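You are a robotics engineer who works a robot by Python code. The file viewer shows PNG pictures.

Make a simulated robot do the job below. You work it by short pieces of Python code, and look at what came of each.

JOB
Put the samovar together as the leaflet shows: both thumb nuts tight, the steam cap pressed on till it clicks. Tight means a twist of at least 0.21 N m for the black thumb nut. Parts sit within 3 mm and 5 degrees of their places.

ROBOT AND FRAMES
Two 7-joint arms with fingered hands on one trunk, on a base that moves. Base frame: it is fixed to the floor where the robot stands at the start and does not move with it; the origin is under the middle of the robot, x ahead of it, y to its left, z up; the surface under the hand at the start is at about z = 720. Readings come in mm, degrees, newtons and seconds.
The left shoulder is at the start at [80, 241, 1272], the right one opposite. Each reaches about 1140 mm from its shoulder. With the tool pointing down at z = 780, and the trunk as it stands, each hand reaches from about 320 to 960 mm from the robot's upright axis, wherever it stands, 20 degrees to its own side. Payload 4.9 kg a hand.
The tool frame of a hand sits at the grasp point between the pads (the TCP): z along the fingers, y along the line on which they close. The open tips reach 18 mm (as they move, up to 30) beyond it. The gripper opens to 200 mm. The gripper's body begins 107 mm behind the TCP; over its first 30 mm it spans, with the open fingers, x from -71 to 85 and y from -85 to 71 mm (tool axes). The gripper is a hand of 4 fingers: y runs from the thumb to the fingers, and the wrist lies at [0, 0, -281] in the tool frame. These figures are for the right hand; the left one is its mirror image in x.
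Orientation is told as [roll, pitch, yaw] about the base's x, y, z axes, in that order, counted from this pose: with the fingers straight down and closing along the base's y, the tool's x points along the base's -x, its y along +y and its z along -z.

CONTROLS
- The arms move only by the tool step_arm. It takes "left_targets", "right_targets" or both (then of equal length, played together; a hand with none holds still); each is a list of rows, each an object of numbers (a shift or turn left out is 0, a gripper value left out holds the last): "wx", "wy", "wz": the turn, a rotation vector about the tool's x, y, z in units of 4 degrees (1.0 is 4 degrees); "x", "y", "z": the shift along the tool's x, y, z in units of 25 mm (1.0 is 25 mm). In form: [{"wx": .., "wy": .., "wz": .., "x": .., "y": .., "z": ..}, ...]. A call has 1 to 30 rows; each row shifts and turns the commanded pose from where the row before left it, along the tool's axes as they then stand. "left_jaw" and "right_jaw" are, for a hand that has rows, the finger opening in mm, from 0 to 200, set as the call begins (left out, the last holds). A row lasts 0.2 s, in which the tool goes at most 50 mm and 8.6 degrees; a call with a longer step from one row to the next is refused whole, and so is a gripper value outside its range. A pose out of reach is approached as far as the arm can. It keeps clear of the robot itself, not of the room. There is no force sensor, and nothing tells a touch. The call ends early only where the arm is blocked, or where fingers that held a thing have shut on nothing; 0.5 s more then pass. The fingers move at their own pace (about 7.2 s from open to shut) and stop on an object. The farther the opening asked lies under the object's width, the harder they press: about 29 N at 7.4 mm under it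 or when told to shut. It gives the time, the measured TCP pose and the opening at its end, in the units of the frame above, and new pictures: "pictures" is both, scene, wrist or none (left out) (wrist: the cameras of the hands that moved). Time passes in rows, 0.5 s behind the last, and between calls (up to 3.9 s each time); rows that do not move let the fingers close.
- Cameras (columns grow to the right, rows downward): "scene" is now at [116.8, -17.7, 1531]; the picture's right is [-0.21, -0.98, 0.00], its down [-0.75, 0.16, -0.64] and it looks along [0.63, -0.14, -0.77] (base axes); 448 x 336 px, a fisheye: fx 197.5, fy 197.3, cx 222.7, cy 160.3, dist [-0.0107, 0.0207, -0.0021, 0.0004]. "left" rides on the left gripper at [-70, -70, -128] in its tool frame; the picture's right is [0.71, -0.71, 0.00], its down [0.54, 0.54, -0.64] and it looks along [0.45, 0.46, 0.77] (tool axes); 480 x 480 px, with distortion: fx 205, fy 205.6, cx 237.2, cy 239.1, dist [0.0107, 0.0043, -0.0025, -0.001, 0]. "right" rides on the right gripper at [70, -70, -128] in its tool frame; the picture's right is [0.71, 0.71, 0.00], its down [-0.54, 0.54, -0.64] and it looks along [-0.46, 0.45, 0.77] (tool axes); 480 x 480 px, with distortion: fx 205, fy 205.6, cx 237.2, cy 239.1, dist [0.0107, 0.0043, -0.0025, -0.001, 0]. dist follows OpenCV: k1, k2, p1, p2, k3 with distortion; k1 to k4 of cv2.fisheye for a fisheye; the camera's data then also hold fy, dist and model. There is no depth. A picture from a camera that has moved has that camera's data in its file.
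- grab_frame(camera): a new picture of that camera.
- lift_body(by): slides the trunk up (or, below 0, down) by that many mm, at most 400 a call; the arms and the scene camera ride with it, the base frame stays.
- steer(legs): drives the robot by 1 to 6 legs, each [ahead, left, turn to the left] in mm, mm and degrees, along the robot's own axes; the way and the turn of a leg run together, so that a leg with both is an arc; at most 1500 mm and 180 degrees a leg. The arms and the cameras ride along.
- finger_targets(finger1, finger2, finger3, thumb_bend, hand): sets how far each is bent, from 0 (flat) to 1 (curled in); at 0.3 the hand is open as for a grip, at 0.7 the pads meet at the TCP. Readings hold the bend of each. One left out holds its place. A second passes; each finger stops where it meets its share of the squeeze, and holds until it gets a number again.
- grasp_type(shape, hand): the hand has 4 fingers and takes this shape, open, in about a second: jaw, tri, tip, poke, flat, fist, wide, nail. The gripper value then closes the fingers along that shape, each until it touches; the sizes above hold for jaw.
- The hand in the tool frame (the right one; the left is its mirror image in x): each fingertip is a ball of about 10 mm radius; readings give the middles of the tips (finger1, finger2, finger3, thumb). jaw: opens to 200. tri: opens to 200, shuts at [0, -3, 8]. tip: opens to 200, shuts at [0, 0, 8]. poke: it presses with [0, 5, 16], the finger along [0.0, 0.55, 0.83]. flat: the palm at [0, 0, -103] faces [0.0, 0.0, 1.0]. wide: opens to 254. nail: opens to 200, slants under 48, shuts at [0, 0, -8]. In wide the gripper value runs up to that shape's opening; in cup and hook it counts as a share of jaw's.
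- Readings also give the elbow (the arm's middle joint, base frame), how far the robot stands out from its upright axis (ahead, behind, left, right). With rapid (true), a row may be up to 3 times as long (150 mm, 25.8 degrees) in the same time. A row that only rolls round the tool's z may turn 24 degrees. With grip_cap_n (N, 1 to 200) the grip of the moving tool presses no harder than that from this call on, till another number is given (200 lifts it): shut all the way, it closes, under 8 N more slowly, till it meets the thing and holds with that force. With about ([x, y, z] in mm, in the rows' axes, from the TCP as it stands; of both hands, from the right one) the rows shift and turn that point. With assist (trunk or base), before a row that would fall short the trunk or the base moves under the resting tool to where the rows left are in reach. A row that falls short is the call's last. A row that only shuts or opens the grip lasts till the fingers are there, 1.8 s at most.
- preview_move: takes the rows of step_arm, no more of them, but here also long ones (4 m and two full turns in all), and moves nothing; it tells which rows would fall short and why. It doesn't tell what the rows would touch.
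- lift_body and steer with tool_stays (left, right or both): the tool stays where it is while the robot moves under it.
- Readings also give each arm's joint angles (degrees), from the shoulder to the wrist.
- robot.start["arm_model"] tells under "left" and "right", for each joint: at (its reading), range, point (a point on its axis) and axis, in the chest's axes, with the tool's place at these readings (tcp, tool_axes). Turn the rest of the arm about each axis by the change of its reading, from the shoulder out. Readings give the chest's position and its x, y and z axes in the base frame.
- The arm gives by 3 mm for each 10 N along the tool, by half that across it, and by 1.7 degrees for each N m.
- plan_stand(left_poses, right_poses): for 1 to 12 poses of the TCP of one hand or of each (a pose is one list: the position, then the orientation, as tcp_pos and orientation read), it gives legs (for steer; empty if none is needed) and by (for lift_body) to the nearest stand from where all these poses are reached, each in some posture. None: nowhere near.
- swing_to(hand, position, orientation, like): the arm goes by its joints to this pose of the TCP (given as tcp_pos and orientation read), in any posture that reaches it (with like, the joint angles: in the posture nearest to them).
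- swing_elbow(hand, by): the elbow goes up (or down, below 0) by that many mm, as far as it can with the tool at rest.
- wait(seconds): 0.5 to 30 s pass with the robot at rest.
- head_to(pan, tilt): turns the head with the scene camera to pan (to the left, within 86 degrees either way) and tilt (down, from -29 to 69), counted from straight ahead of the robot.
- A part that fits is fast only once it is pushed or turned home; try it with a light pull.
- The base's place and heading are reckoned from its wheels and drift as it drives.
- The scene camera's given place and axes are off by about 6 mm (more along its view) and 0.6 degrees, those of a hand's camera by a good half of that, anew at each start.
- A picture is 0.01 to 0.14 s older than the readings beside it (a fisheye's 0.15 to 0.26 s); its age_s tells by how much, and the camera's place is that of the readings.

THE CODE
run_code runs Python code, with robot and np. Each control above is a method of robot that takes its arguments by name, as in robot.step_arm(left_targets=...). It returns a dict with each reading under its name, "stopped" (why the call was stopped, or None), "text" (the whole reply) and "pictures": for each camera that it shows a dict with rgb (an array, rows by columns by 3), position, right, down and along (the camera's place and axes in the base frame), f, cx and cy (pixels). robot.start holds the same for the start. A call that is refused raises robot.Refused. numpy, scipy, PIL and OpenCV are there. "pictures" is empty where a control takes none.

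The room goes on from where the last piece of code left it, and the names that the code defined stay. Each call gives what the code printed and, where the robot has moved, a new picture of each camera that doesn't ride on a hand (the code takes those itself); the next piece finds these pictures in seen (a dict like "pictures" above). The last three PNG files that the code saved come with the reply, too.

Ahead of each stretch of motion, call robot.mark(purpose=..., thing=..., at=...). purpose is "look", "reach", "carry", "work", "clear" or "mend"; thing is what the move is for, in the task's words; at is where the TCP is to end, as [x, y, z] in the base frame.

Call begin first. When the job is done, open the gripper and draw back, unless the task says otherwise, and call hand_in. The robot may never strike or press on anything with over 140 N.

Request:
begin()

```text
The code runs in /workdir/runs/start0.
time_s: 0.0
left_tcp_pos: [755.9, 288.0, 1051.2]
left_orientation: [0.0, 0.1, -0.1]
left_gripper_width: 200.0
left_shape: jaw
left_bend: [0.3, 0.3, 0.3, 0.3]
left_fingertips: [[-109.5, -0.3, 7.7], [0.1, 109.9, 8.1], [109.8, 0.4, 7.7], [0.0, -109.3, 7.8]]
left_joint angles: [40.9, 74.2, -62.8, 88.5, 71.4, -115.5, 129.5]
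left_elbow: [433.7, 495.3, 1170.0]
right_tcp_pos: [608.6, -299.8, 989.8]
right_orientation: [0.0, 0.1, 0.0]
right_gripper_width: 199.9
right_shape: jaw
right_bend: [0.3, 0.3, 0.3, 0.3]
right_fingertips: [[109.3, 0.5, 7.8], [0.3, 109.3, 8.3], [-109.6, -0.1, 8.3], [0.0, -110.4, 8.3]]
right_joint angles: [59.6, 73.2, -77.5, 116.3, 79.6, -108.2, -36.8]
right_elbow: [335.6, -593.2, 1148.8]
trunk travel left (down, up): [-290.0, 550.0]
robot x, y, heading: [-2.9, 0.7, 0.1]
stands out: [877.0, 300.0, 591.0, 682.0]
chest position: [5.1, -1.0, 1272.1]
chest axes: [[1.0, 0.0, -0.0049], [0.0, 1.0, 0.0003], [0.0049, -0.0003, 1.0]]
head pan, tilt: [-12.3, 49.6]
at 0 s; pictures: scene
```

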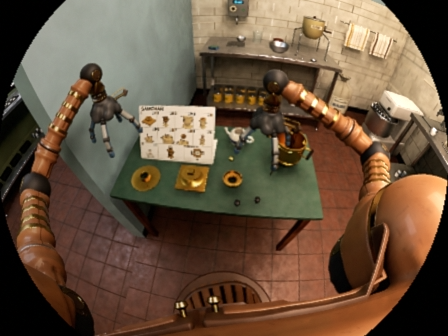

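```python
from PIL import Image
import cv2, os
print(robot.start.keys())
print(robot.start['arm_model'])
P={}
for c in ['scene','left','right']:
    r=robot.grab_frame(camera=c)
    p=r['pictures'][c]; P[c]=p
    print(c,{k:v for k,v in p.items() if k!='rgb'})
    im=Image.fromarray(p['rgb'])
    s=3 if c=='scene' else 2
    im.resize((im.width*s,im.height*s),Image.LANCZOS).save(f'{c}.png')
print(r['text'])
```

```text
dict_keys(['stopped', 'text', 'time_s', 'left_tcp_pos', 'left_orientation', 'left_gripper_width', 'left_shape', 'left_bend', 'left_fingertips', 'left_joint angles', 'left_elbow', 'right_tcp_pos', 'right_orientation', 'right_gripper_width', 'right_shape', 'right_bend', 'right_fingertips', 'right_joint angles', 'right_elbow', 'trunk travel left (down, up)', 'robot x, y, heading', 'stands out', 'chest position', 'chest axes', 'head pan, tilt', 'pictures', 'arm_model'])
{'left': {'at': [40.9, 74.16, -62.78, 88.49, 71.45, -115.48, 129.45], 'range': [[-107.0, 107.0], [-66.0, 124.0], [-147.0, 147.0], [2.0, 147.0], [-164.0, 164.0], [-115.0, 115.0], [-172.0, 172.0]], 'point': [[73.2, 241.4, 110.7], [73.7, 241.3, 0.4], [171.5, 325.8, -35.7], [427.4, 498.5, -101.8], [548.5, 449.5, -55.8], [743.1, 288.5, 66.7], [743.7, 288.4, -3.3]], 'axis': [[-0.0049, 0.0003, 1.0], [0.6547, -0.7559, 0.0035], [-0.7285, -0.6298, 0.2696], [0.1201, -0.5049, -0.8548], [-0.6933, 0.5736, -0.4362], [-0.6354, -0.7722, -0.0054], [-0.0087, 0.0001, 1.0]], 'slides': [False, False, False, False, False, False, False], 'tcp': [745.5, 288.4, -214.0], 'tool_axes': [[-1.0, -0.0001, -0.0087], [-0.0001, 1.0, -0.0001], [0.0087, -0.0001, -1.0]]}, 'right': {'at': [59.57, 73.15, -77.51, 116.3, 79.61, -108.17, -36.82], 'range': [[-107.0, 107.0], [-66.0, 124.0], [-147.0, 147.0], [2.0, 147.0], [-164.0, 164.0],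 [-115.0, 115.0], [-172.0, 172.0]], 'point': [[73.2, -240.5, 110.9], [73.7, -240.5, 0.6], [139.0, -351.3, -37.9], [327.3, -591.4, -119.1], [436.2, -513.5, -84.1], [595.3, -300.0, 4.8], [595.9, -300.0, -65.2]], 'axis': [[0.0049, -0.0003, -1.0], [-0.8622, -0.5065, -0.0041], [0.4862, -0.8253, -0.2872], [-0.0478, -0.3532, 0.9343], [0.5669, 0.7606, 0.3165], [0.8003, -0.5995, 0.0073], [0.0088, -0.0004, -1.0]], 'slides': [False, False, False, False, False, False, False], 'tcp': [597.8, -300.1, -275.9], 'tool_axes': [[-1.0, 0.0002, -0.0088], [0.0002, 1.0, -0.0004], [0.0088, -0.0004, -1.0]]}}
scene {'position': array([ 116.8,  -17.7, 1531. ]), 'right': array([-2.127e-01, -9.771e-01,  7.000e-04]), 'down': array([-0.7478,  0.1623, -0.6438]), 'along': array([ 0.6289, -0.1375, -0.7652]), 'f': 197.5, 'cx': 222.7, 'cy': 160.3, 'fy': 197.3, 'dist': array([-0.0107,  0.0207, -0.0021,  0.0004]), 'model': 'fisheye', 'age_s': 0.172}
left {'position': array([ 825.7,  217.7, 1179.8]), 'right': array([-0.7085, -0.7058, -0.0008]), 'down': array([-0.5409,  0.5422,  0.6431]), 'along': array([-0.4534,  0.4561, -0.7658]), 'f': 205.0, 'cx': 237.2, 'cy': 239.1, 'fy': 205.6, 'dist': array([ 0.0107,  0.0043, -0.0025, -0.001 ,  0.    ]), 'model': 'radial', 'age_s': 0.042}
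right {'position': array([ 538.7, -370.7, 1119.7]), 'right': array([-0.7075,  0.7067,  0.001 ]), 'down': array([0.5422, 0.5419, 0.6421]), 'along': array([ 0.4532,  0.4548, -0.7666]), 'f': 205.0, 'cx': 237.2, 'cy': 239.1, 'fy': 205.6, 'dist': array([ 0.0107,  0.0043, -0.0025, -0.001 ,  0.    ]), 'model': 'radial', 'age_s': 0.031}
taken
at 0 s; pictures: scene.png, left.png, right.png
```

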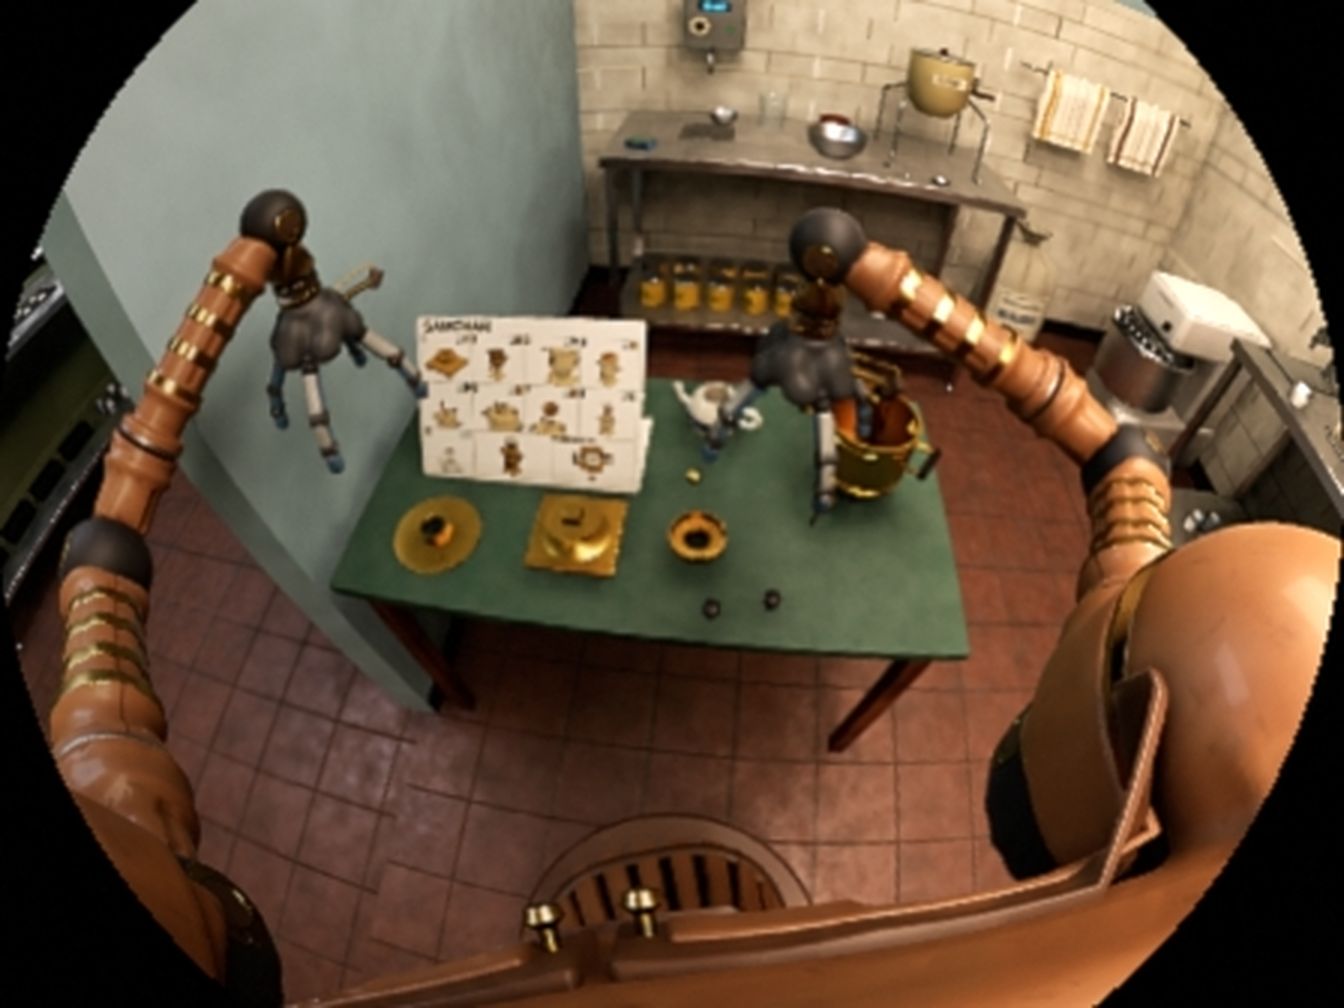

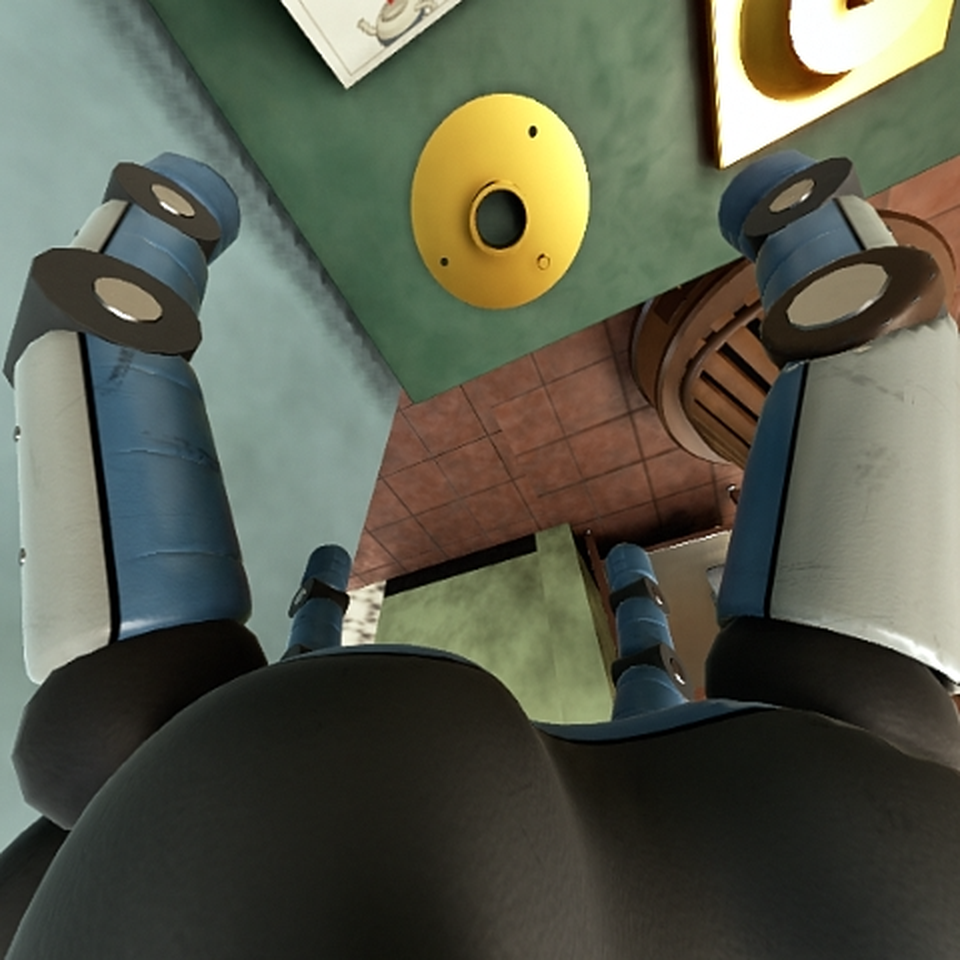

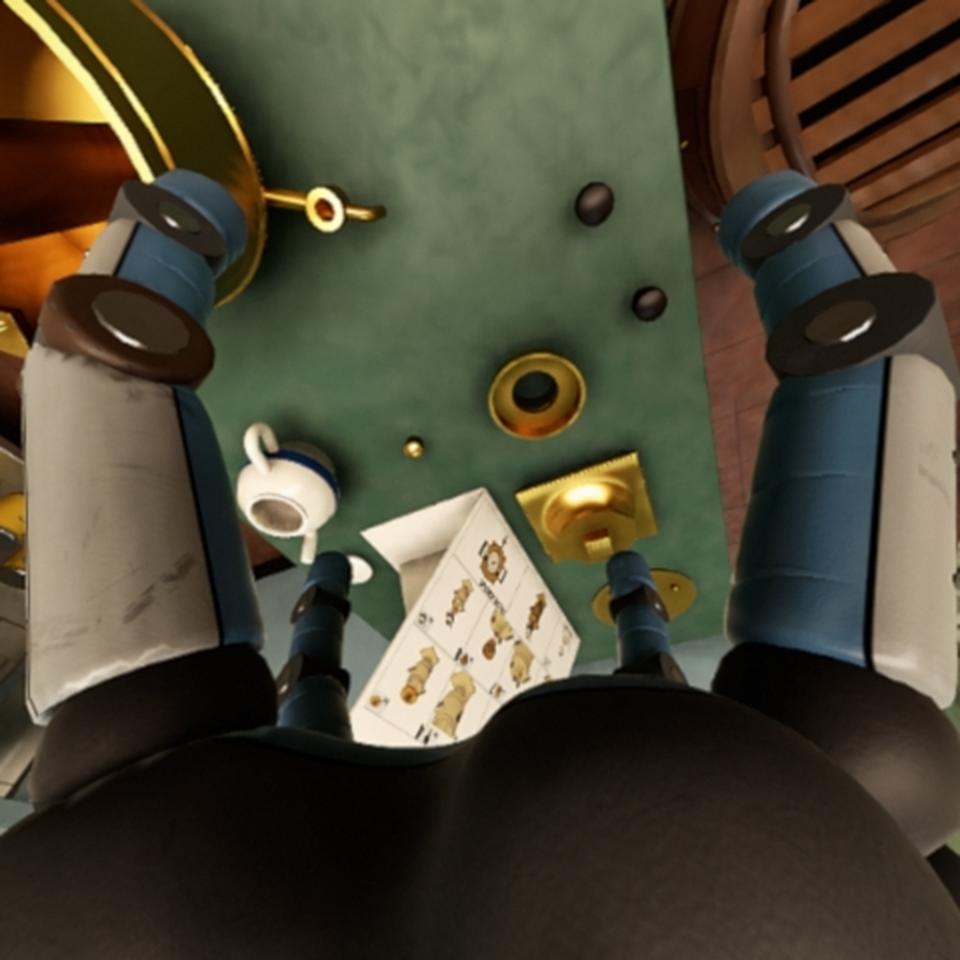

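```python
from scipy.spatial.transform import Rotation as Rot, Slerp
from scipy.optimize import least_squares
from PIL import ImageDraw
np.set_printoptions(precision=1,suppress=True,linewidth=150)
def Kof(p): return np.array([[p['f'],0,p['cx']],[0,p['fy'],p['cy']],[0,0,1.]])
def Rc(p):
    M=np.array([p['right'],p['down'],p['along']],float)
    u,s,vt=np.linalg.svd(M); return u@vt
def proj(p,X):
    X=np.atleast_2d(np.array(X,float)); Xc=(X-p['position'])@Rc(p).T
    d=np.array(p['dist'],float)
    if p['model']=='fisheye':
        r=np.hypot(Xc[:,0],Xc[:,1]); th=np.arctan2(r,Xc[:,2])
        td=th*(1+d[0]*th**2+d[1]*th**4+d[2]*th**6+d[3]*th**8)
        s=td/np.maximum(r,1e-9)
        return np.c_[p['f']*Xc[:,0]*s+p['cx'],p['fy']*Xc[:,1]*s+p['cy']]
    z=np.maximum(Xc[:,2],1e-3)
    x=Xc[:,0]/z;y=Xc[:,1]/z;r2=x*x+y*y
    k=1+d[0]*r2+d[1]*r2**2+d[4]*r2**3
    xd=x*k+2*d[2]*x*y+d[3]*(r2+2*x*x); yd=y*k+d[2]*(r2+2*y*y)+2*d[3]*x*y
    return np.c_[p['f']*xd+p['cx'],p['fy']*yd+p['cy']]
def ray(p,uv):
    uv=np.array(uv,float).reshape(-1,1,2)
    if p['model']=='fisheye': n=cv2.fisheye.undistortPoints(uv,Kof(p),np.array(p['dist'],float))
    else: n=cv2.undistortPoints(uv,Kof(p),np.array(p['dist'],float))
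    n=n.reshape(-1,2); v=np.c_[n,np.ones(len(n))]@Rc(p)
    v/=np.linalg.norm(v,axis=1)[:,None]
    return v if len(v)>1 else v[0]
def onz(p,uv,z):
    v=np.atleast_2d(ray(p,uv)); t=(z-p['position'][2])/v[:,2]
    X=p['position']+v*t[:,None]
    return X if len(X)>1 else X[0]
def tri(*obs):
    A=np.zeros((3,3));b=np.zeros(3)
    for p,uv in obs:
        v=ray(p,uv);M=np.eye(3)-np.outer(v,v);A+=M;b+=M@p['position']
    X=np.linalg.solve(A,b)
    res=[np.linalg.norm(np.cross(X-p['position'],ray(p,uv))) for p,uv in obs]
    return X,np.array(res)
def up(uv,s): return (np.array(uv,float)+.5)/s-.5
def crop(p,box,s,name,grid=10,marks=None,gain=1.0,gamma=1.0):
    x0,y0,x1,y1=[int(round(b)) for b in box]
    a=np.array(p['rgb'],float)
    a=np.clip(255*(np.clip(a*gain/255,0,1))**gamma,0,255).astype(np.uint8)
    im=Image.fromarray(a).crop((x0,y0,x1,y1)).resize(((x1-x0)*s,(y1-y0)*s),Image.BICUBIC)
    d=ImageDraw.Draw(im)
    if grid:
        for x in range((x0//grid+1)*grid,x1,grid):
            X=(x-x0+.5)*s; d.line([X,0,X,8],fill=(255,0,0)); d.text((X-8,9),str(x),fill=(255,255,0))
        for y in range((y0//grid+1)*grid,y1,grid):
            Y=(y-y0+.5)*s; d.line([0,Y,8,Y],fill=(255,0,0)); d.text((10,Y-5),str(y),fill=(255,255,0))
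    if marks is not None:
        cols=[(255,0,0),(0,255,255),(255,0,255),(0,255,0),(255,255,255)]
        for i,m in enumerate(marks):
            for u,v in proj(p,m):
                X=(u-x0+.5)*s;Y=(v-y0+.5)*s
                if abs(X)<1e4 and abs(Y)<1e4: d.ellipse([X-1,Y-1,X+1,Y+1],fill=cols[i%5])
    if name: im.save(name)
    return im
def rect(p,O,U,V,w,h,res):
    a,b=np.meshgrid(np.arange(0,w,res),np.arange(0,h,res))
    X=np.array(O)+a.reshape(-1,1)*np.array(U)+b.reshape(-1,1)*np.array(V)
    uv=proj(p,X).astype(np.float32).reshape(*a.shape,2)
    return cv2.remap(np.array(p['rgb']).astype(np.uint8),uv[...,0],uv[...,1],cv2.INTER_CUBIC)
def snap(c,n=1):
    ps=[robot.grab_frame(camera=c)['pictures'][c] for i in range(n)]
    p=dict(ps[-1]); p['rgb']=np.mean([q['rgb'] for q in ps],0).round().astype(np.uint8); return p
S0=snap('scene',6);L0=snap('left',3);R0=snap('right',3)
print(np.abs(S0['rgb'].astype(int)-P['scene']['rgb']).mean())
crop(S0,(105,95,235,215),9,'a.png')
crop(S0,(205,95,335,225),9,'b.png')
crop(R0,(165,230,305,385),7,'c.png')
```

```text
0.5828948767006803
at 0 s; pictures: a.png, b.png, c.png
```

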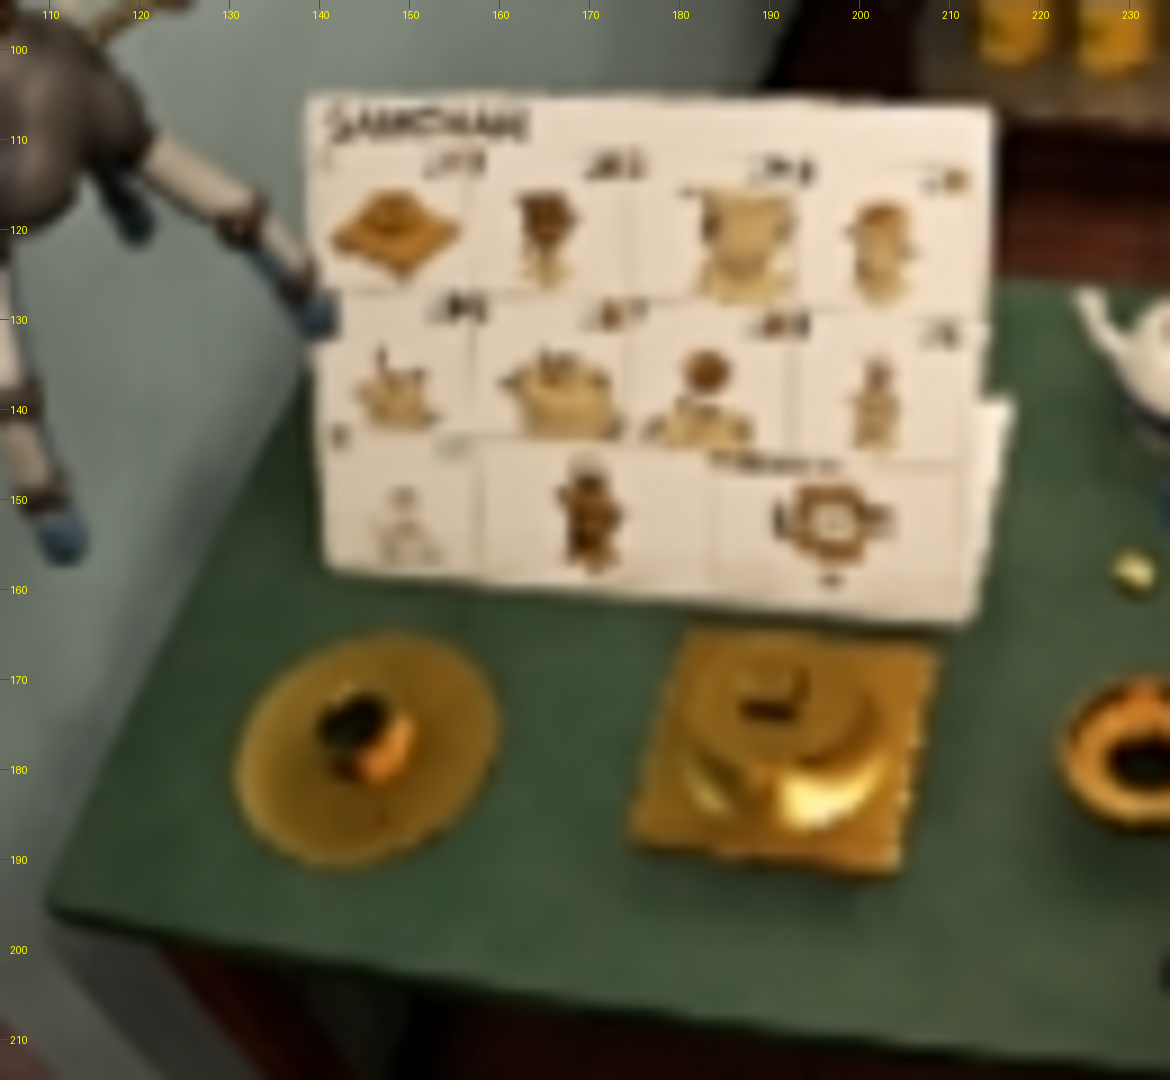

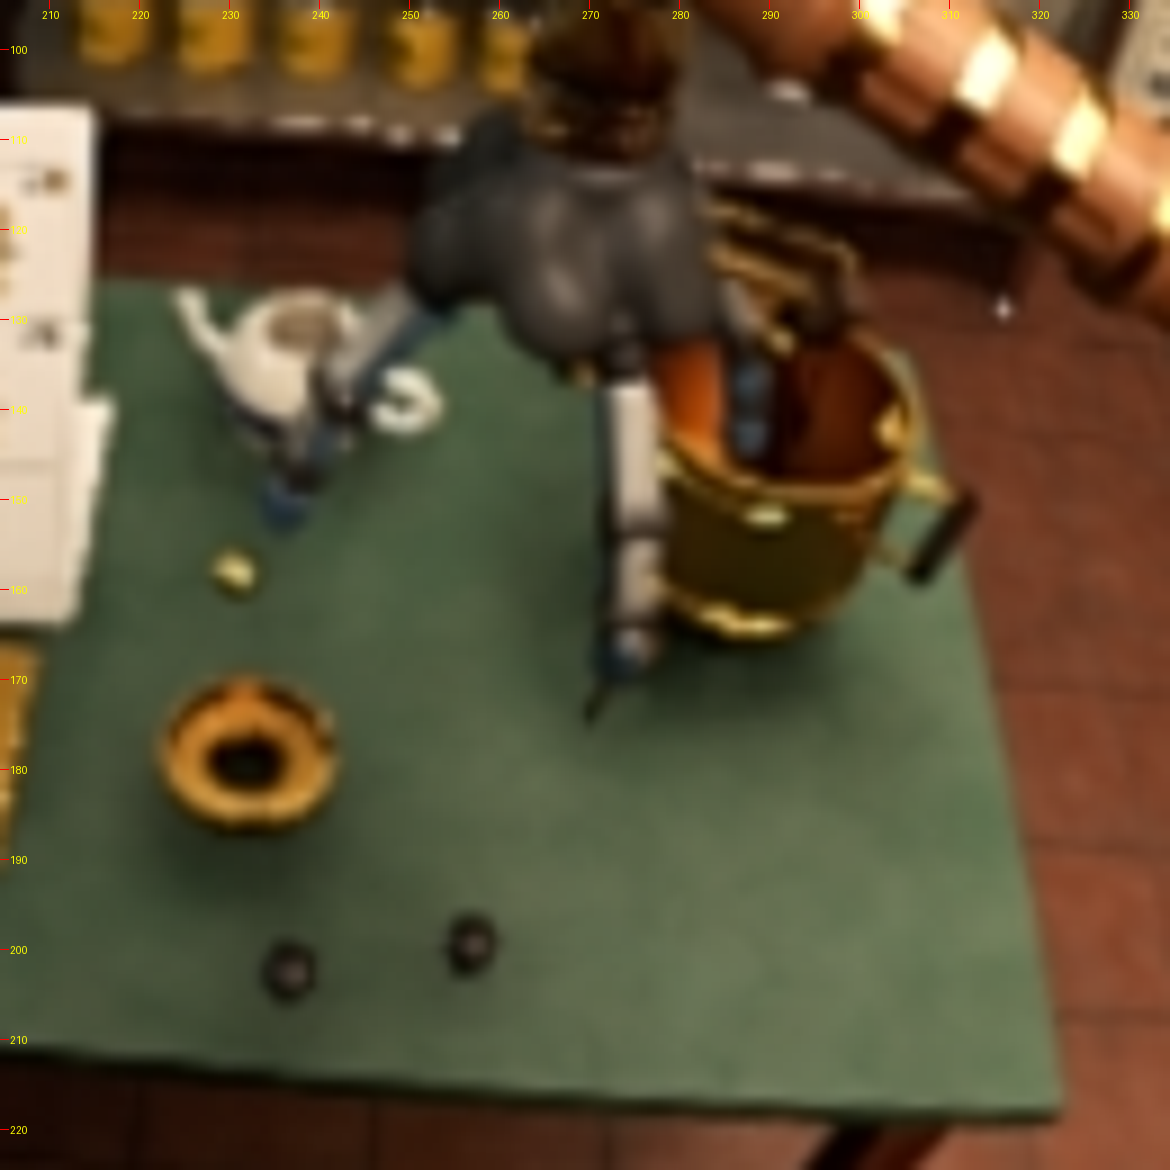

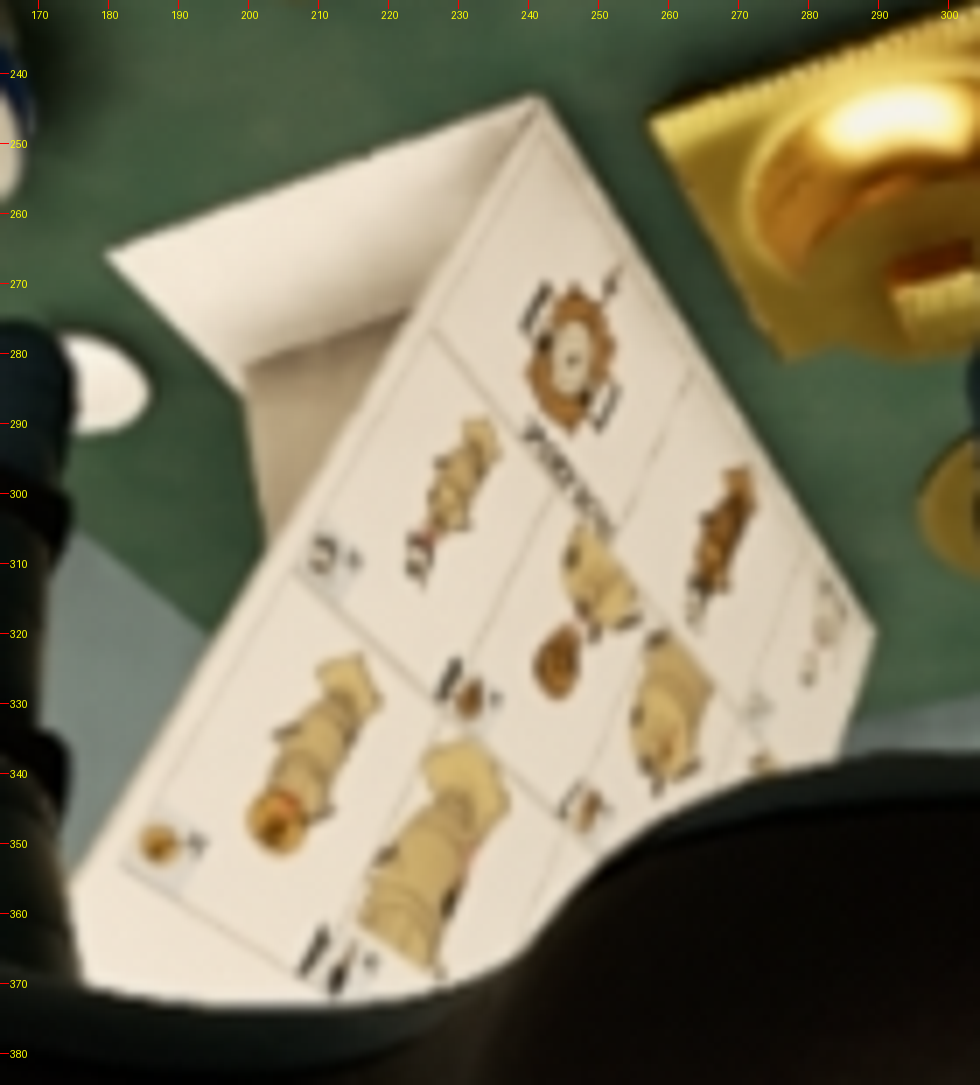

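```python
print('leaf BR',tri((S0,(212.7,163.8)),(R0,(241.5,243))))
print('leaf BL',tri((S0,(140.7,158)),(R0,(289.6,319.5)),(L0,up((346,88),2))))
print('leaf back R',tri((S0,(217,139)),(R0,(179.3,266))))
print('nutA',tri((S0,(236.5,202.5)),(R0,up((649,303),2))))
print('nutB',tri((S0,(256.7,199.5)),(R0,up((594,203),2))))
print('cap',tri((S0,(230.5,158.3)),(R0,up((414,447),2))))
print('crown top',tri((S0,(232,178.2)),(R0,up((537,395),2))))
print('base far right',tri((S0,(209,166.3)),(R0,(257,246.5))))
print('base near right',tri((S0,(204.3,191)),(R0,up((638,455),2))))
print('base near left',tri((S0,(174,188)),(R0,up((657,536),2)),(L0,up((721,168),2))))
print('lid top',tri((S0,(143.7,175)),(L0,up((499,218),2))))
print('pot top',tri((S0,(238,131)),(R0,up((278,514),2))))
print('table corner',tri((S0,(109.5,195)),(L0,up((414,403),2))))
for uv in [(109.5,195),(322.5,217.5),(305,133.5),(216,126)]: print(onz(S0,uv,720))
print('potlid',onz(R0,(176,284.5),730))
```

```text
leaf BR (array([ 783.8, -107.9,  705.7]), array([1., 1.]))
leaf BL (array([912. , 286.1, 717.6]), array([12.8,  3.8, 11.9]))
leaf back R (array([ 980.3, -170.2,  697.8]), array([3.8, 3.8]))
nutA (array([ 512.8, -171.5,  729.9]), array([3.5, 3.5]))
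nutB (array([ 506.1, -268.8,  729.1]), array([5.1, 5.1]))
cap (array([ 804.2, -212.3,  700.5]), array([0.2, 0.2]))
crown top (array([ 639.9, -179.9,  744.4]), array([2.7, 2.7]))
base far right (array([752.5, -83.9, 727. ]), array([0.2, 0.2]))
base near right (array([605. , -35.5, 736.7]), array([1.1, 1.1]))
base near left (array([655.5,  98.3, 740.6]), array([10.9,  4. ,  9.8]))
lid top (array([763.4, 255.5, 733.9]), array([10., 10.]))
pot top (array([ 947. , -290.4,  769. ]), array([3.1, 3.1]))
table corner (array([689.5, 473.4, 699.9]), array([4.7, 4.7]))
[676.8 466.7 720. ]
[ 334.1 -552.3  720. ]
[ 893.4 -739.2  720. ]
[1071.5 -182.5  720. ]
potlid [1027.5 -143.8  730. ]
at 0 s; pictures: none, as the robot has not moved
```

```python
RB=np.diag([-1.,1,-1])
def Rof(o): return Rot.from_euler('xyz',o,degrees=True).as_matrix()@RB
def oof(R): return Rot.from_matrix(R@RB.T).as_euler('xyz',degrees=True)
ST=dict(robot.start)
def upd(r):
    global ST
    for k,v in r.items():
        if k!='pictures': ST[k]=v
    return r
def pose(h): return np.array(ST[h+'_tcp_pos'],float),Rof(ST[h+'_orientation'])
CAM={}
for h,p in (('left',L0),('right',R0)):
    t,R=pose(h); CAM[h]=(R.T@(p['position']-t),Rc(p)@R); print(h,CAM[h][0],np.round(CAM[h][1],3).tolist())
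def simcam(h,t,R):
    p=dict(L0); p['position']=np.array(t)+R@CAM[h][0]; M=CAM[h][1]@R.T
    p['right'],p['down'],p['along']=M; return p
# top right corner: scene ray vs. plane of the edge in R0
n=np.cross(ray(R0,(241.5,243)),ray(R0,(174,356)));v=ray(S0,(215.2,106.5))
TR=S0['position']+v*(n@(R0['position']-S0['position']))/(n@v); print(TR)
BR=onz(S0,(212.7,163.8),715);BL=onz(S0,(140.7,158),715);print(BR,BL,TR-BR)
TL=BL+TR-BR; print(proj(S0,TL))
for t,o in [((690,140,960),(0,0,-153)),((720,130,950),(0,0,-153)),((750,120,940),(0,0,-153))]:
    R=Rof(o);p=simcam('left',t,R);print(t,p['position'],proj(p,[TL,TR,BR,BL]).tolist())
    nn=np.cross(BR-BL,TR-BR);nn/=np.linalg.norm(nn)
    print([round(float(nn@(np.array(t)+R@np.array(f)-BL))) for f in ST['left_fingertips']])
print(nn*100)
```

```text
left [ -69.7  -70.2 -128.7] [[0.707, -0.707, 0.002], [0.543, 0.541, -0.642], [0.453, 0.455, 0.767]]
right [  70.1  -70.9 -129.8] [[0.708, 0.707, 0.0], [-0.541, 0.542, -0.643], [-0.455, 0.455, 0.766]]
[ 929.7 -156.8  969.3]
[ 774.9 -107.1  715. ] [905.4 296.7 715. ] [154.8 -49.7 254.3]
[[138.9 105.5]]
(690, 140, 960) [ 596.   170.9 1088.7] [[361.1312889073424, 379.1472062819736], [117.67677734553786, 378.979711016738], [142.16722575961896, 218.885155442858], [335.782617557509, 218.83872215475157]]
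[325, 194, 194, 325]
(720, 130, 950) [ 626.   160.9 1078.7] [[371.87011146479676, 379.992127726799], [107.61220417919836, 379.79709706987774], [135.9035466631605, 208.8217326959737], [342.4922035488523, 208.75946494158367]]
[293, 162, 162, 293]
(750, 120, 940) [ 656.   150.9 1068.7] [[384.6439115117426, 381.0172568021195], [95.64761068778142, 380.7851561067197], [128.726197088016, 197.30500776593715], [350.1796245391844, 197.22141079351476]]
[261, 130, 130, 261]
[-80.2  25.9  53.9]
at 0 s; pictures: none, as the robot has not moved
```

```python
poly=np.array([(0,0),(960,0),(960,220),(860,150),(760,145),(715,200),(750,330),(760,400),(712,620),(700,690),(675,670),(650,540),(605,540),(605,712),(535,715),(480,655),(355,640),(355,545),(305,540),(280,650),(255,620),(205,350),(245,210),(190,148),(110,160),(0,300)])/2
mask=np.zeros((480,480),np.uint8);cv2.fillPoly(mask,[poly.astype(np.int32)],1)
from scipy import ndimage
mp=np.pad(mask,500);sd=ndimage.distance_transform_edt(mp)-ndimage.distance_transform_edt(1-mp)
U=BR-BL;V=TR-BR
g=np.array([BL+a*U+b*V for a in np.linspace(.02,.98,9) for b in np.linspace(.03,.95,7)])
tips=np.array(ST['left_fingertips'])
t0,R0m=pose('left')
def ev(x,pr=False):
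    t=x[:3]*100;R=Rot.from_rotvec(x[3:]).as_matrix()@R0m;p=simcam('left',t,R)
    uv=np.clip(proj(p,g),-490,960);m=ndimage.map_coordinates(sd,[uv[:,1]+500,uv[:,0]+500],order=1)
    J=np.stack([proj(p,g+U/np.linalg.norm(U))-proj(p,g),proj(p,g+V/np.linalg.norm(V))-proj(p,g)],-1)
    s=np.clip(np.linalg.svd(J,compute_uv=False)[:,1],0,2)
    T=t+tips@R.T;cl=((T-BL)@nn).min()
    if pr: print(t,oof(R),'res',s.min().round(2),s.mean().round(2),'marg',m.min().round(1),'cl',cl.round(),'zmin',T[:,2].min().round(),'rot',np.degrees(np.linalg.norm(x[3:])).round(),p['position'])
    return -s.min()-s.mean()+.01*np.maximum(5-m,0).sum()+.02*max(70-cl,0)+.02*max(860-T[:,2].min(),0)+.08*np.linalg.norm(x[3:])
from scipy.optimize import minimize
sol=[]
for roll in range(-180,180,45):
    z=-nn;Rz=Rot.align_vectors([z],[R0m[:,2]])[0].as_matrix()@R0m@Rot.from_euler('z',roll,degrees=True).as_matrix()
    c=BL+U/2+V/2+nn*380;t=c-Rz@CAM['left'][0]
    x=np.r_[t/100,Rot.from_matrix(Rz@R0m.T).as_rotvec()]
    for k in range(2):
        r=minimize(ev,x,method='Nelder-Mead',options=dict(maxfev=1200));x=r.x
    print(roll,round(r.fun,2),end=' ');ev(r.x,True);sol.append(r.x)
```

```text
-180 -0.86 [ 822.7   78.7 1056.7] [   8.2   14.  -156. ] res 0.57 0.57 marg 5.0 cl 136.0 zmin 1023.0 rot 203.0 [ 699.1  119.8 1153.7]
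-135 -0.8 [ 782.5   44.1 1062.6] [  -0.2   22.  -164.6] res 0.53 0.54 marg 5.0 cl 163.0 zmin 1015.0 rot 195.0 [ 655.1   81.3 1156.1]
-90 -0.89 [706.8   3.9 954.6] [-64.4  22.7 118.4] res 0.51 0.58 marg 5.0 cl 161.0 zmin 860.0 rot 141.0 [ 579.    60.1 1037.3]
-45 -0.77 [635.4 110.3 950.1] [-70.2 -32.   68.1] res 0.39 0.49 marg 5.0 cl 262.0 zmin 860.0 rot 85.0 [ 545.6  147.6 1080. ]
0 -0.76 [695.3 139.1 961.1] [-48.2 -64.   31.2] res 0.35 0.51 marg 5.0 cl 226.0 zmin 860.0 rot 73.0 [ 589.7  132.8 1084.2]
45 -0.78 [732.4 126.9 958.6] [ 45.1 -42.4 -87.2] res 0.35 0.55 marg 5.0 cl 203.0 zmin 881.0 rot 88.0 [ 593.    96.4 1035.9]
90 -0.83 [ 817.2  172.8 1087. ] [  24.2    1.1 -140.6] res 0.51 0.52 marg 5.0 cl 184.0 zmin 1035.0 rot 142.0 [ 687.9  217.9 1174.2]
135 -0.7 [ 719.1  159.  1020.5] [  44.4   28.2 -138.4] res 0.38 0.53 marg 5.0 cl 257.0 zmin 948.0 rot 153.0 [ 564.9  209.5 1025.4]
at 0 s; pictures: none, as the robot has not moved
```

```python
for uv in [(435,712),(418,715),(460,625),(588,268),(570,312)]: print(uv,onz(S0,up(uv,3),0))
def smooth(s): return s*s*(3-2*s)
def mkpath(t0,R0_,wps,v=30.,w=7.,n=None,ease=True,blend=0):
    # wps: list of (t,R); returns list of poses
    ts=[np.array(t0,float)]+[np.array(a,float) for a,b in wps];Rs=[R0_]
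    for a,b in wps: Rs.append(Rs[-1] if b is None else b)
    d=[max(np.linalg.norm(ts[i+1]-ts[i])/v,np.degrees(Rot.from_matrix(Rs[i].T@Rs[i+1]).magnitude())/w,1e-6) for i in range(len(wps))]
    cum=np.r_[0,np.cumsum(d)];T=cum[-1]
    if n is None: n=max(1,int(np.ceil(T+(2 if ease and T>1.5 else 0))))
    sp=np.ones(n)
    if ease and n>=4: sp[0]=sp[-1]=.35;sp[1]=sp[-2]=.75
    s=np.minimum(np.cumsum(sp)/sp.sum()*T,T)
    sl=Slerp(cum,Rot.from_matrix(Rs));ts=np.array(ts)
    f=lambda q:np.array([np.interp(q,cum,ts[:,k]) for k in range(3)]).T
    out=[]
    for q in s:
        b=min(blend,q,T-q)
        out.append((f(np.linspace(q-b,q+b,15)).mean(0),sl(q).as_matrix()))
    return out
def rows_of(t,R,path):
    rows=[]
    for t1,R1 in path:
        d=R.T@(t1-t)/25;w=np.degrees(Rot.from_matrix(R.T@R1).as_rotvec())/4
        rows.append(dict(x=float(d[0]),y=float(d[1]),z=float(d[2]),wx=float(w[0]),wy=float(w[1]),wz=float(w[2])));t,R=t1,R1
    return rows
def show(h):
    print(h,'t',ST['time_s'],'pos',ST[h+'_tcp_pos'],'ori',ST[h+'_orientation'],'w',ST[h+'_gripper_width'],'q',ST[h+'_joint angles'],'elb',ST[h+'_elbow'],'stop',ST['stopped'])
def prev(h,wps,**k):
    t,R=pose(h);rows=rows_of(t,R,mkpath(t,R,wps,**k))
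    print(len(rows),robot.preview_move(**{h+'_targets':rows})['text'])
prev('left',[((822,82,1050),Rof((6,12,-155)))],w=8)
prev('left',[((840,70,1020),Rof((6,12,-155)))],w=8)
```

```text
(435, 712) [699.2 516.8   0. ]
(418, 715) [695.7 568.7   0. ]
(460, 625) [964.9 430.1   0. ]
(588, 268) [2897.5 -189.4    0. ]
(570, 312) [2491.3  -60.5    0. ]
22 every row is in reach
left fingertips at the last pose, as now bent (base frame): [[726.0, 37.0, 1020.0], [867.0, -18.0, 1054.0], [920.0, 128.0, 1066.0], [779.0, 182.0, 1031.0]]
22 every row is in reach
left fingertips at the last pose, as now bent (base frame): [[744.0, 25.0, 990.0], [885.0, -30.0, 1024.0], [938.0, 116.0, 1036.0], [797.0, 170.0, 1001.0]]
at 0 s; pictures: scene
```

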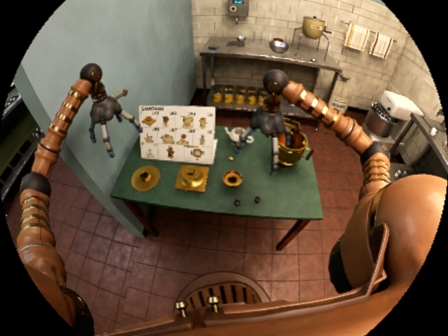

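```python
CMD={h:pose(h) for h in ('left','right')}
def play(paths,jaw=None,**kw):
    # paths: {hand: list of poses}
    n=max(len(p) for p in paths.values());paths={h:list(p)+[p[-1]]*(n-len(p)) for h,p in paths.items()}
    for i in range(0,n,30):
        a=dict(kw)
        for h,p in paths.items():
            a[h+'_targets']=rows_of(*CMD[h],p[i:i+30])
            if jaw and h in jaw and jaw[h] is not None and i==0: a[h+'_jaw']=float(jaw[h])
        r=upd(robot.step_arm(**a))
        for h,p in paths.items(): CMD[h]=p[i:i+30][-1]
        if r['stopped']:
            print('STOPPED',r['text']);break
    for h in paths:
        show(h);t,R=pose(h);print('   err',t-CMD[h][0],np.degrees(Rot.from_matrix(R@CMD[h][1].T).as_rotvec()))
    return r
def go(h,wps,jaw=None,v=35,w=7.5,n=None,ease=True,blend=0,**kw):
    return play({h:mkpath(*CMD[h],wps,v=v,w=w,n=n,ease=ease,blend=blend)},jaw={h:jaw},**kw)
robot.mark(purpose='look',thing='leaflet',at=[822,82,1050])
r=go('left',[((822,82,1050),Rof((6,12,-155)))],w=8)
print(r['text'])
L1=snap('left',3);S1=snap('scene',3)
crop(L1,(0,0,480,480),2,'a.png',grid=40)
Uu=U/np.linalg.norm(U);Vu=V/np.linalg.norm(V)
Image.fromarray(rect(L1,TL-Uu*20+Vu*20,Uu,-Vu,465,345,0.33)).save('b.png')
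```

```text
left t 5.5 pos [819.6, 81.4, 1050.0] ori [5.8, 12.0, -155.1] w 200.0 q [27.4, 91.1, -84.6, 85.3, 79.3, -87.9, -8.1] elb [494.1, 410.2, 1289.6] stop None
   err [-2.4 -0.6  0. ] [ 0.2  0.1 -0.1]
time_s: 5.5
left_tcp_pos: [819.6, 81.4, 1050.0]
left_orientation: [5.8, 12.0, -155.1]
left_gripper_width: 200.0
left_shape: jaw
left_bend: [0.3, 0.3, 0.3, 0.3]
left_fingertips: [[-109.5, -0.3, 7.7], [0.1, 109.9, 8.1], [109.8, 0.4, 7.7], [0.0, -109.3, 7.8]]
left_joint angles: [27.4, 91.1, -84.6, 85.3, 79.3, -87.9, -8.1]
left_elbow: [494.1, 410.2, 1289.6]
right_tcp_pos: [608.0, -301.3, 991.1]
right_orientation: [0.1, 0.1, 0.0]
right_gripper_width: 199.9
right_shape: jaw
right_bend: [0.3, 0.3, 0.3, 0.3]
right_fingertips: [[109.3, 0.5, 7.8], [0.3, 109.3, 8.3], [-109.6, -0.1, 8.3], [0.0, -110.4, 8.3]]
right_joint angles: [59.6, 73.0, -77.7, 116.3, 79.4, -108.1, -36.9]
right_elbow: [331.2, -592.1, 1153.3]
left joints allow a turn about the tool's z of: [160.0, -190.0]
trunk travel left (down, up): [-290.0, 550.0]
robot x, y, heading: [-2.9, 0.7, 0.1]
stands out: [936.0, 300.0, 489.0, 683.0]
chest position: [6.4, -0.6, 1274.6]
chest axes: [[1.0, 0.0, -0.0051], [0.0, 1.0, 0.001], [0.0051, -0.001, 1.0]]
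head pan, tilt: [-12.3, 49.6]
at 6 s; pictures: scene, a.png, b.png
```

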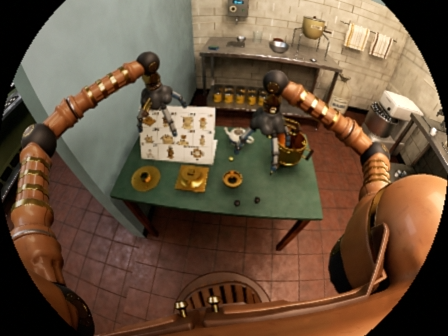

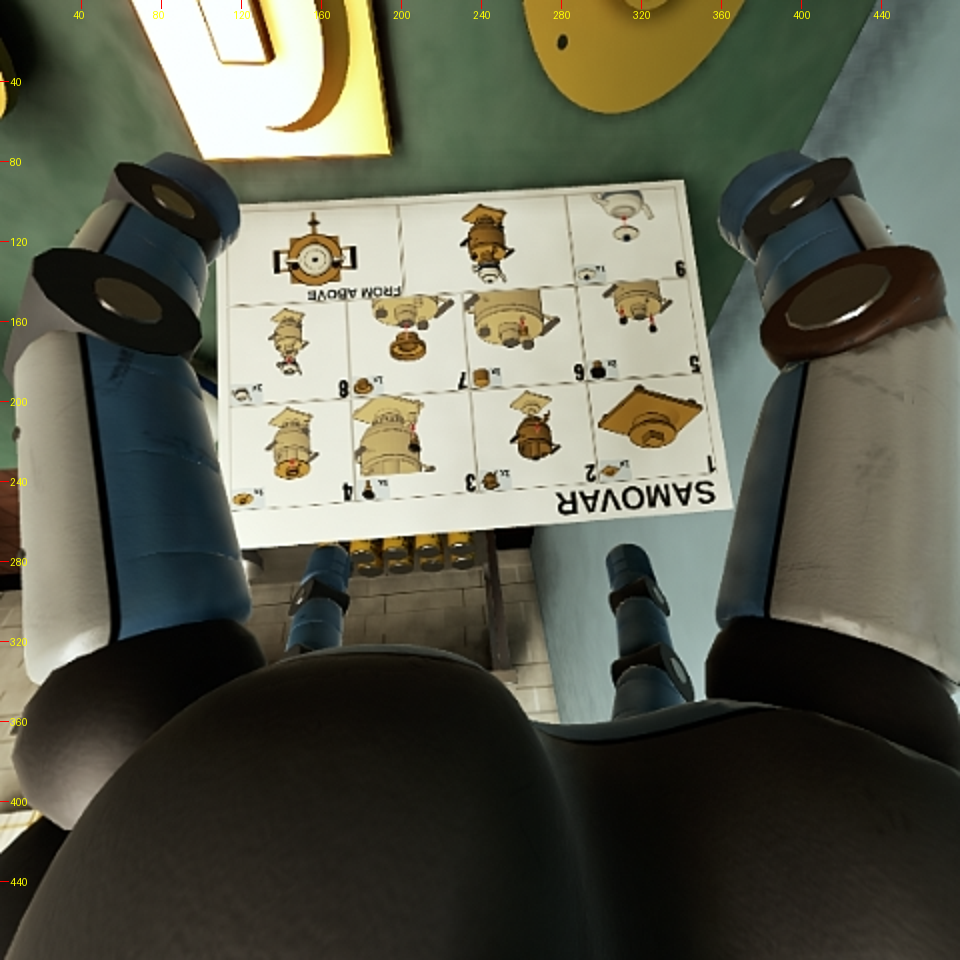

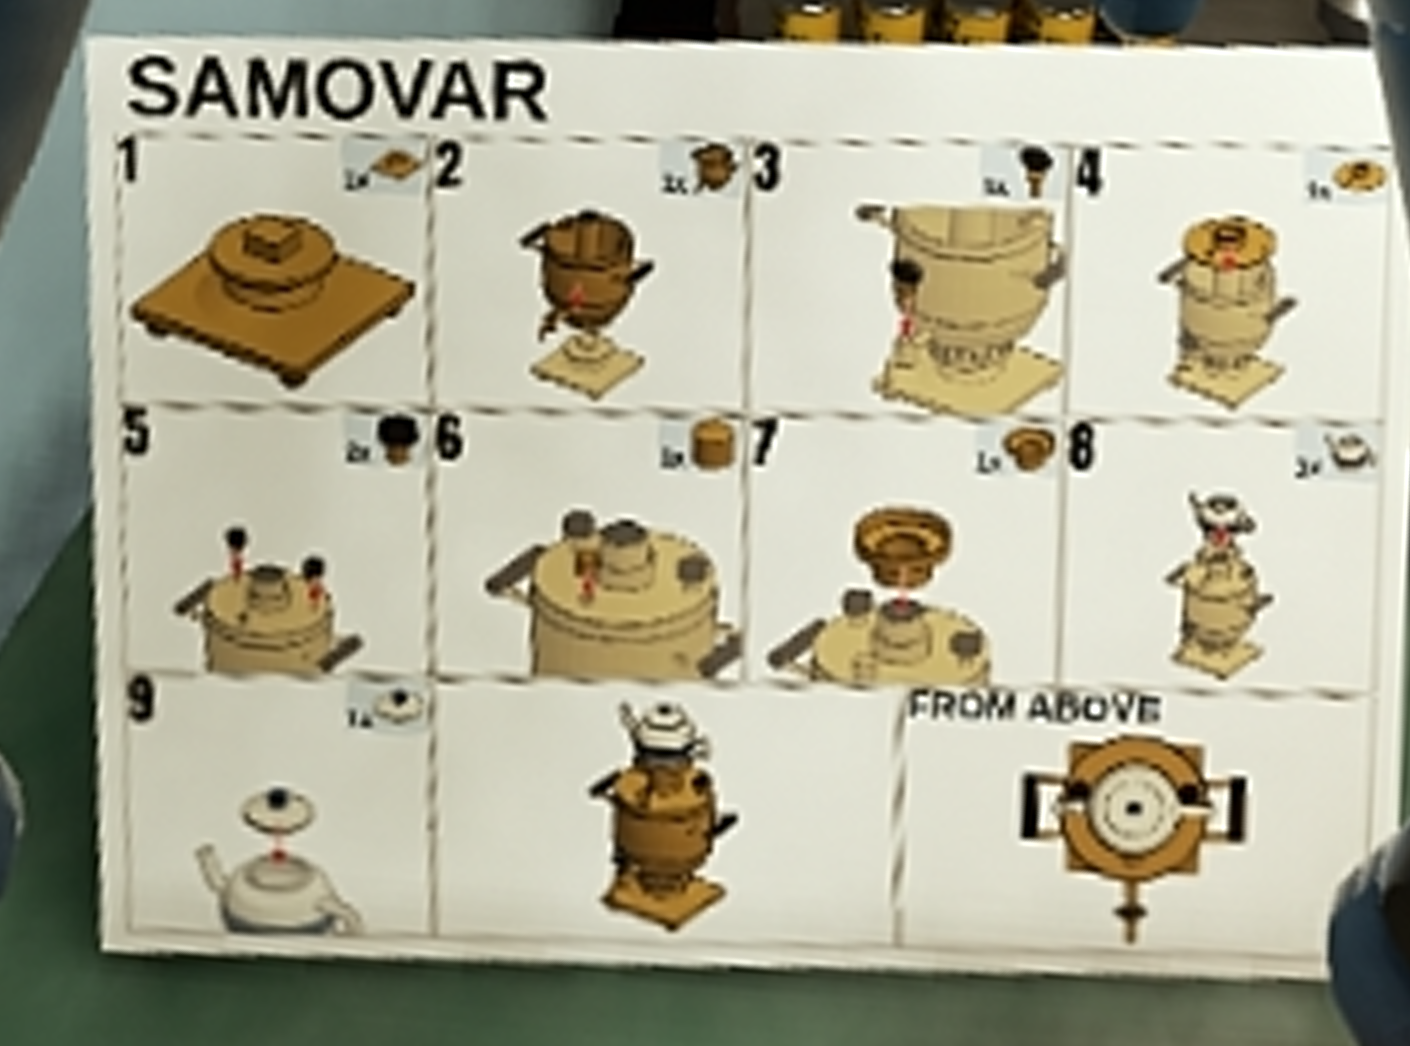

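```python
L1=snap('left',12)
O=TL-Uu*20+Vu*20
def panel(x0,y0,x1,y1,s=2.2): return Image.fromarray(rect(L1,O+Uu*x0*.33-Vu*y0*.33,Uu,-Vu,(x1-x0)*.33,(y1-y0)*.33,.33/s))
panel(540,680,1300,960,2).save('a.png')
panel(420,130,1400,420,1.6).save('b.png')
panel(110,400,1070,690,1.6).save('c.png')
```

```text
at 6 s; pictures: a.png, b.png, c.png
```

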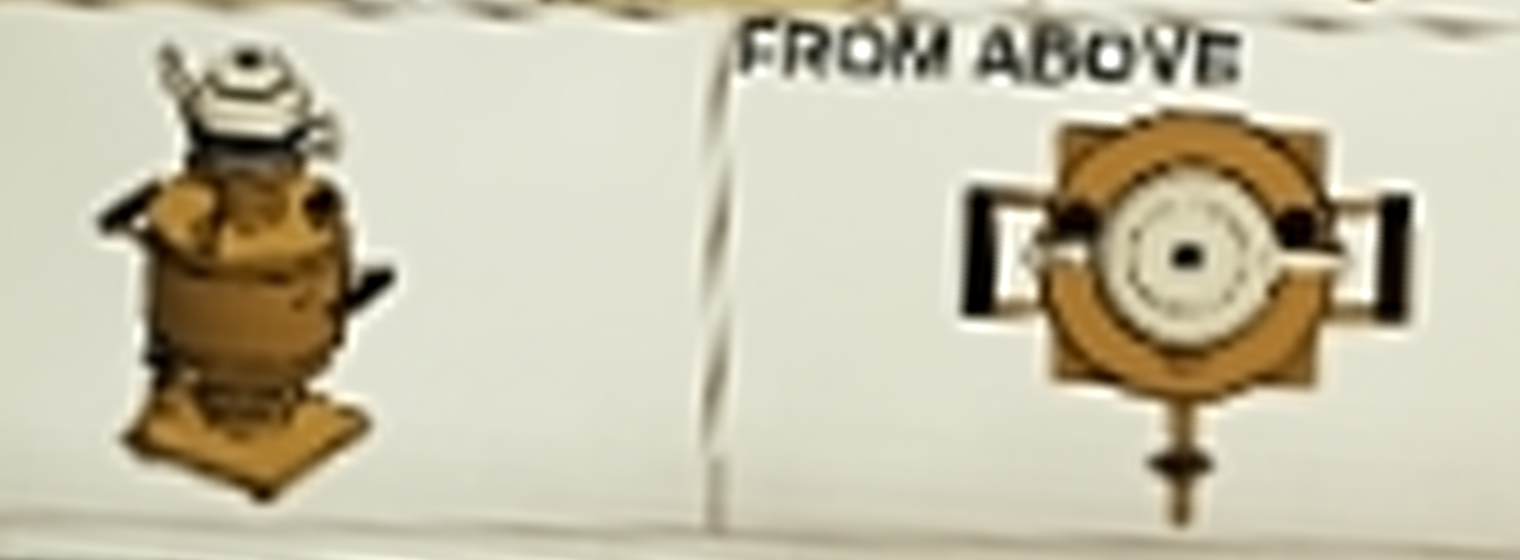

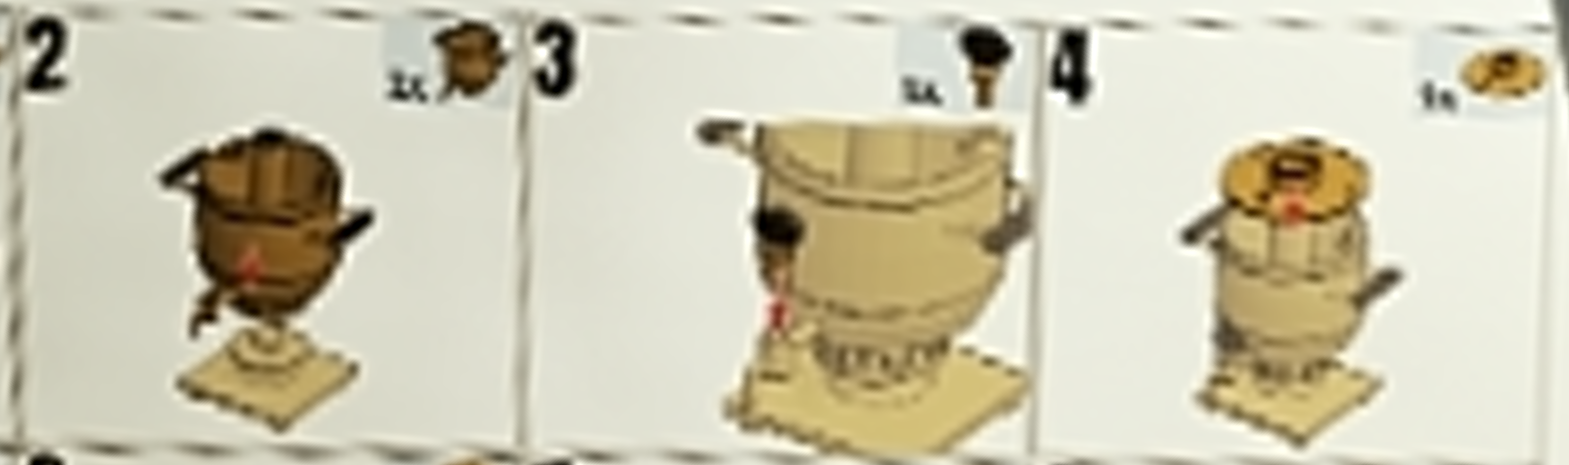

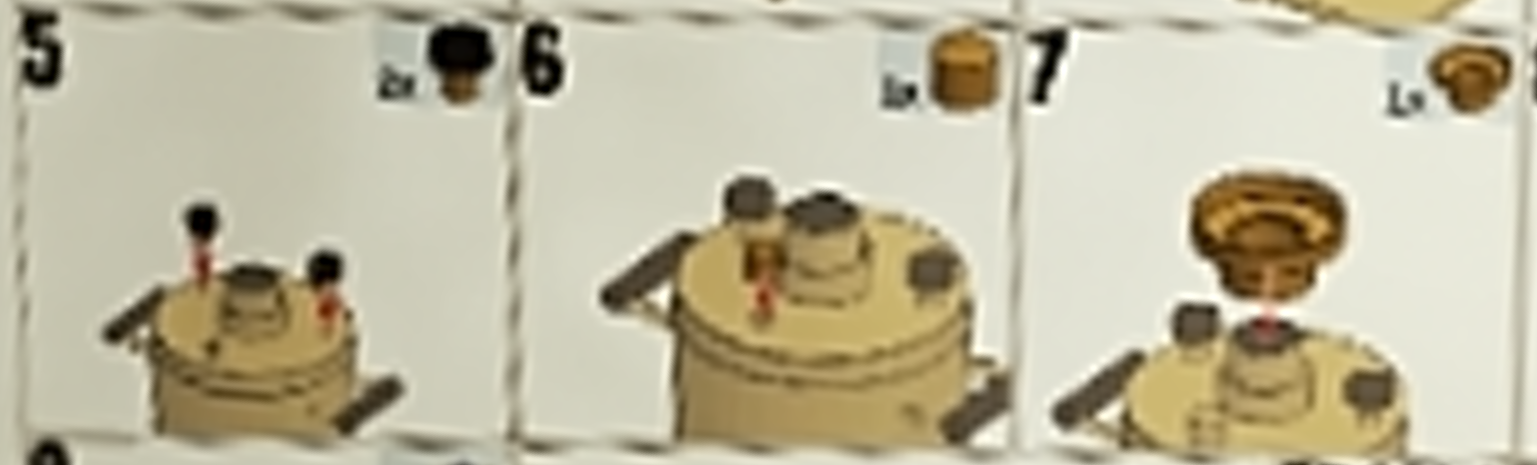

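```python
R1=snap('right',6);S1=snap('scene',8)
crop(R1,(0,0,210,200),6,'a.png',gamma=.7)
crop(S1,(255,108,325,183),16,'b.png',grid=5,gamma=.7)
crop(L1,(50,0,390,115),4,'c.png',grid=20)
```

```text
at 6 s; pictures: a.png, b.png, c.png
```

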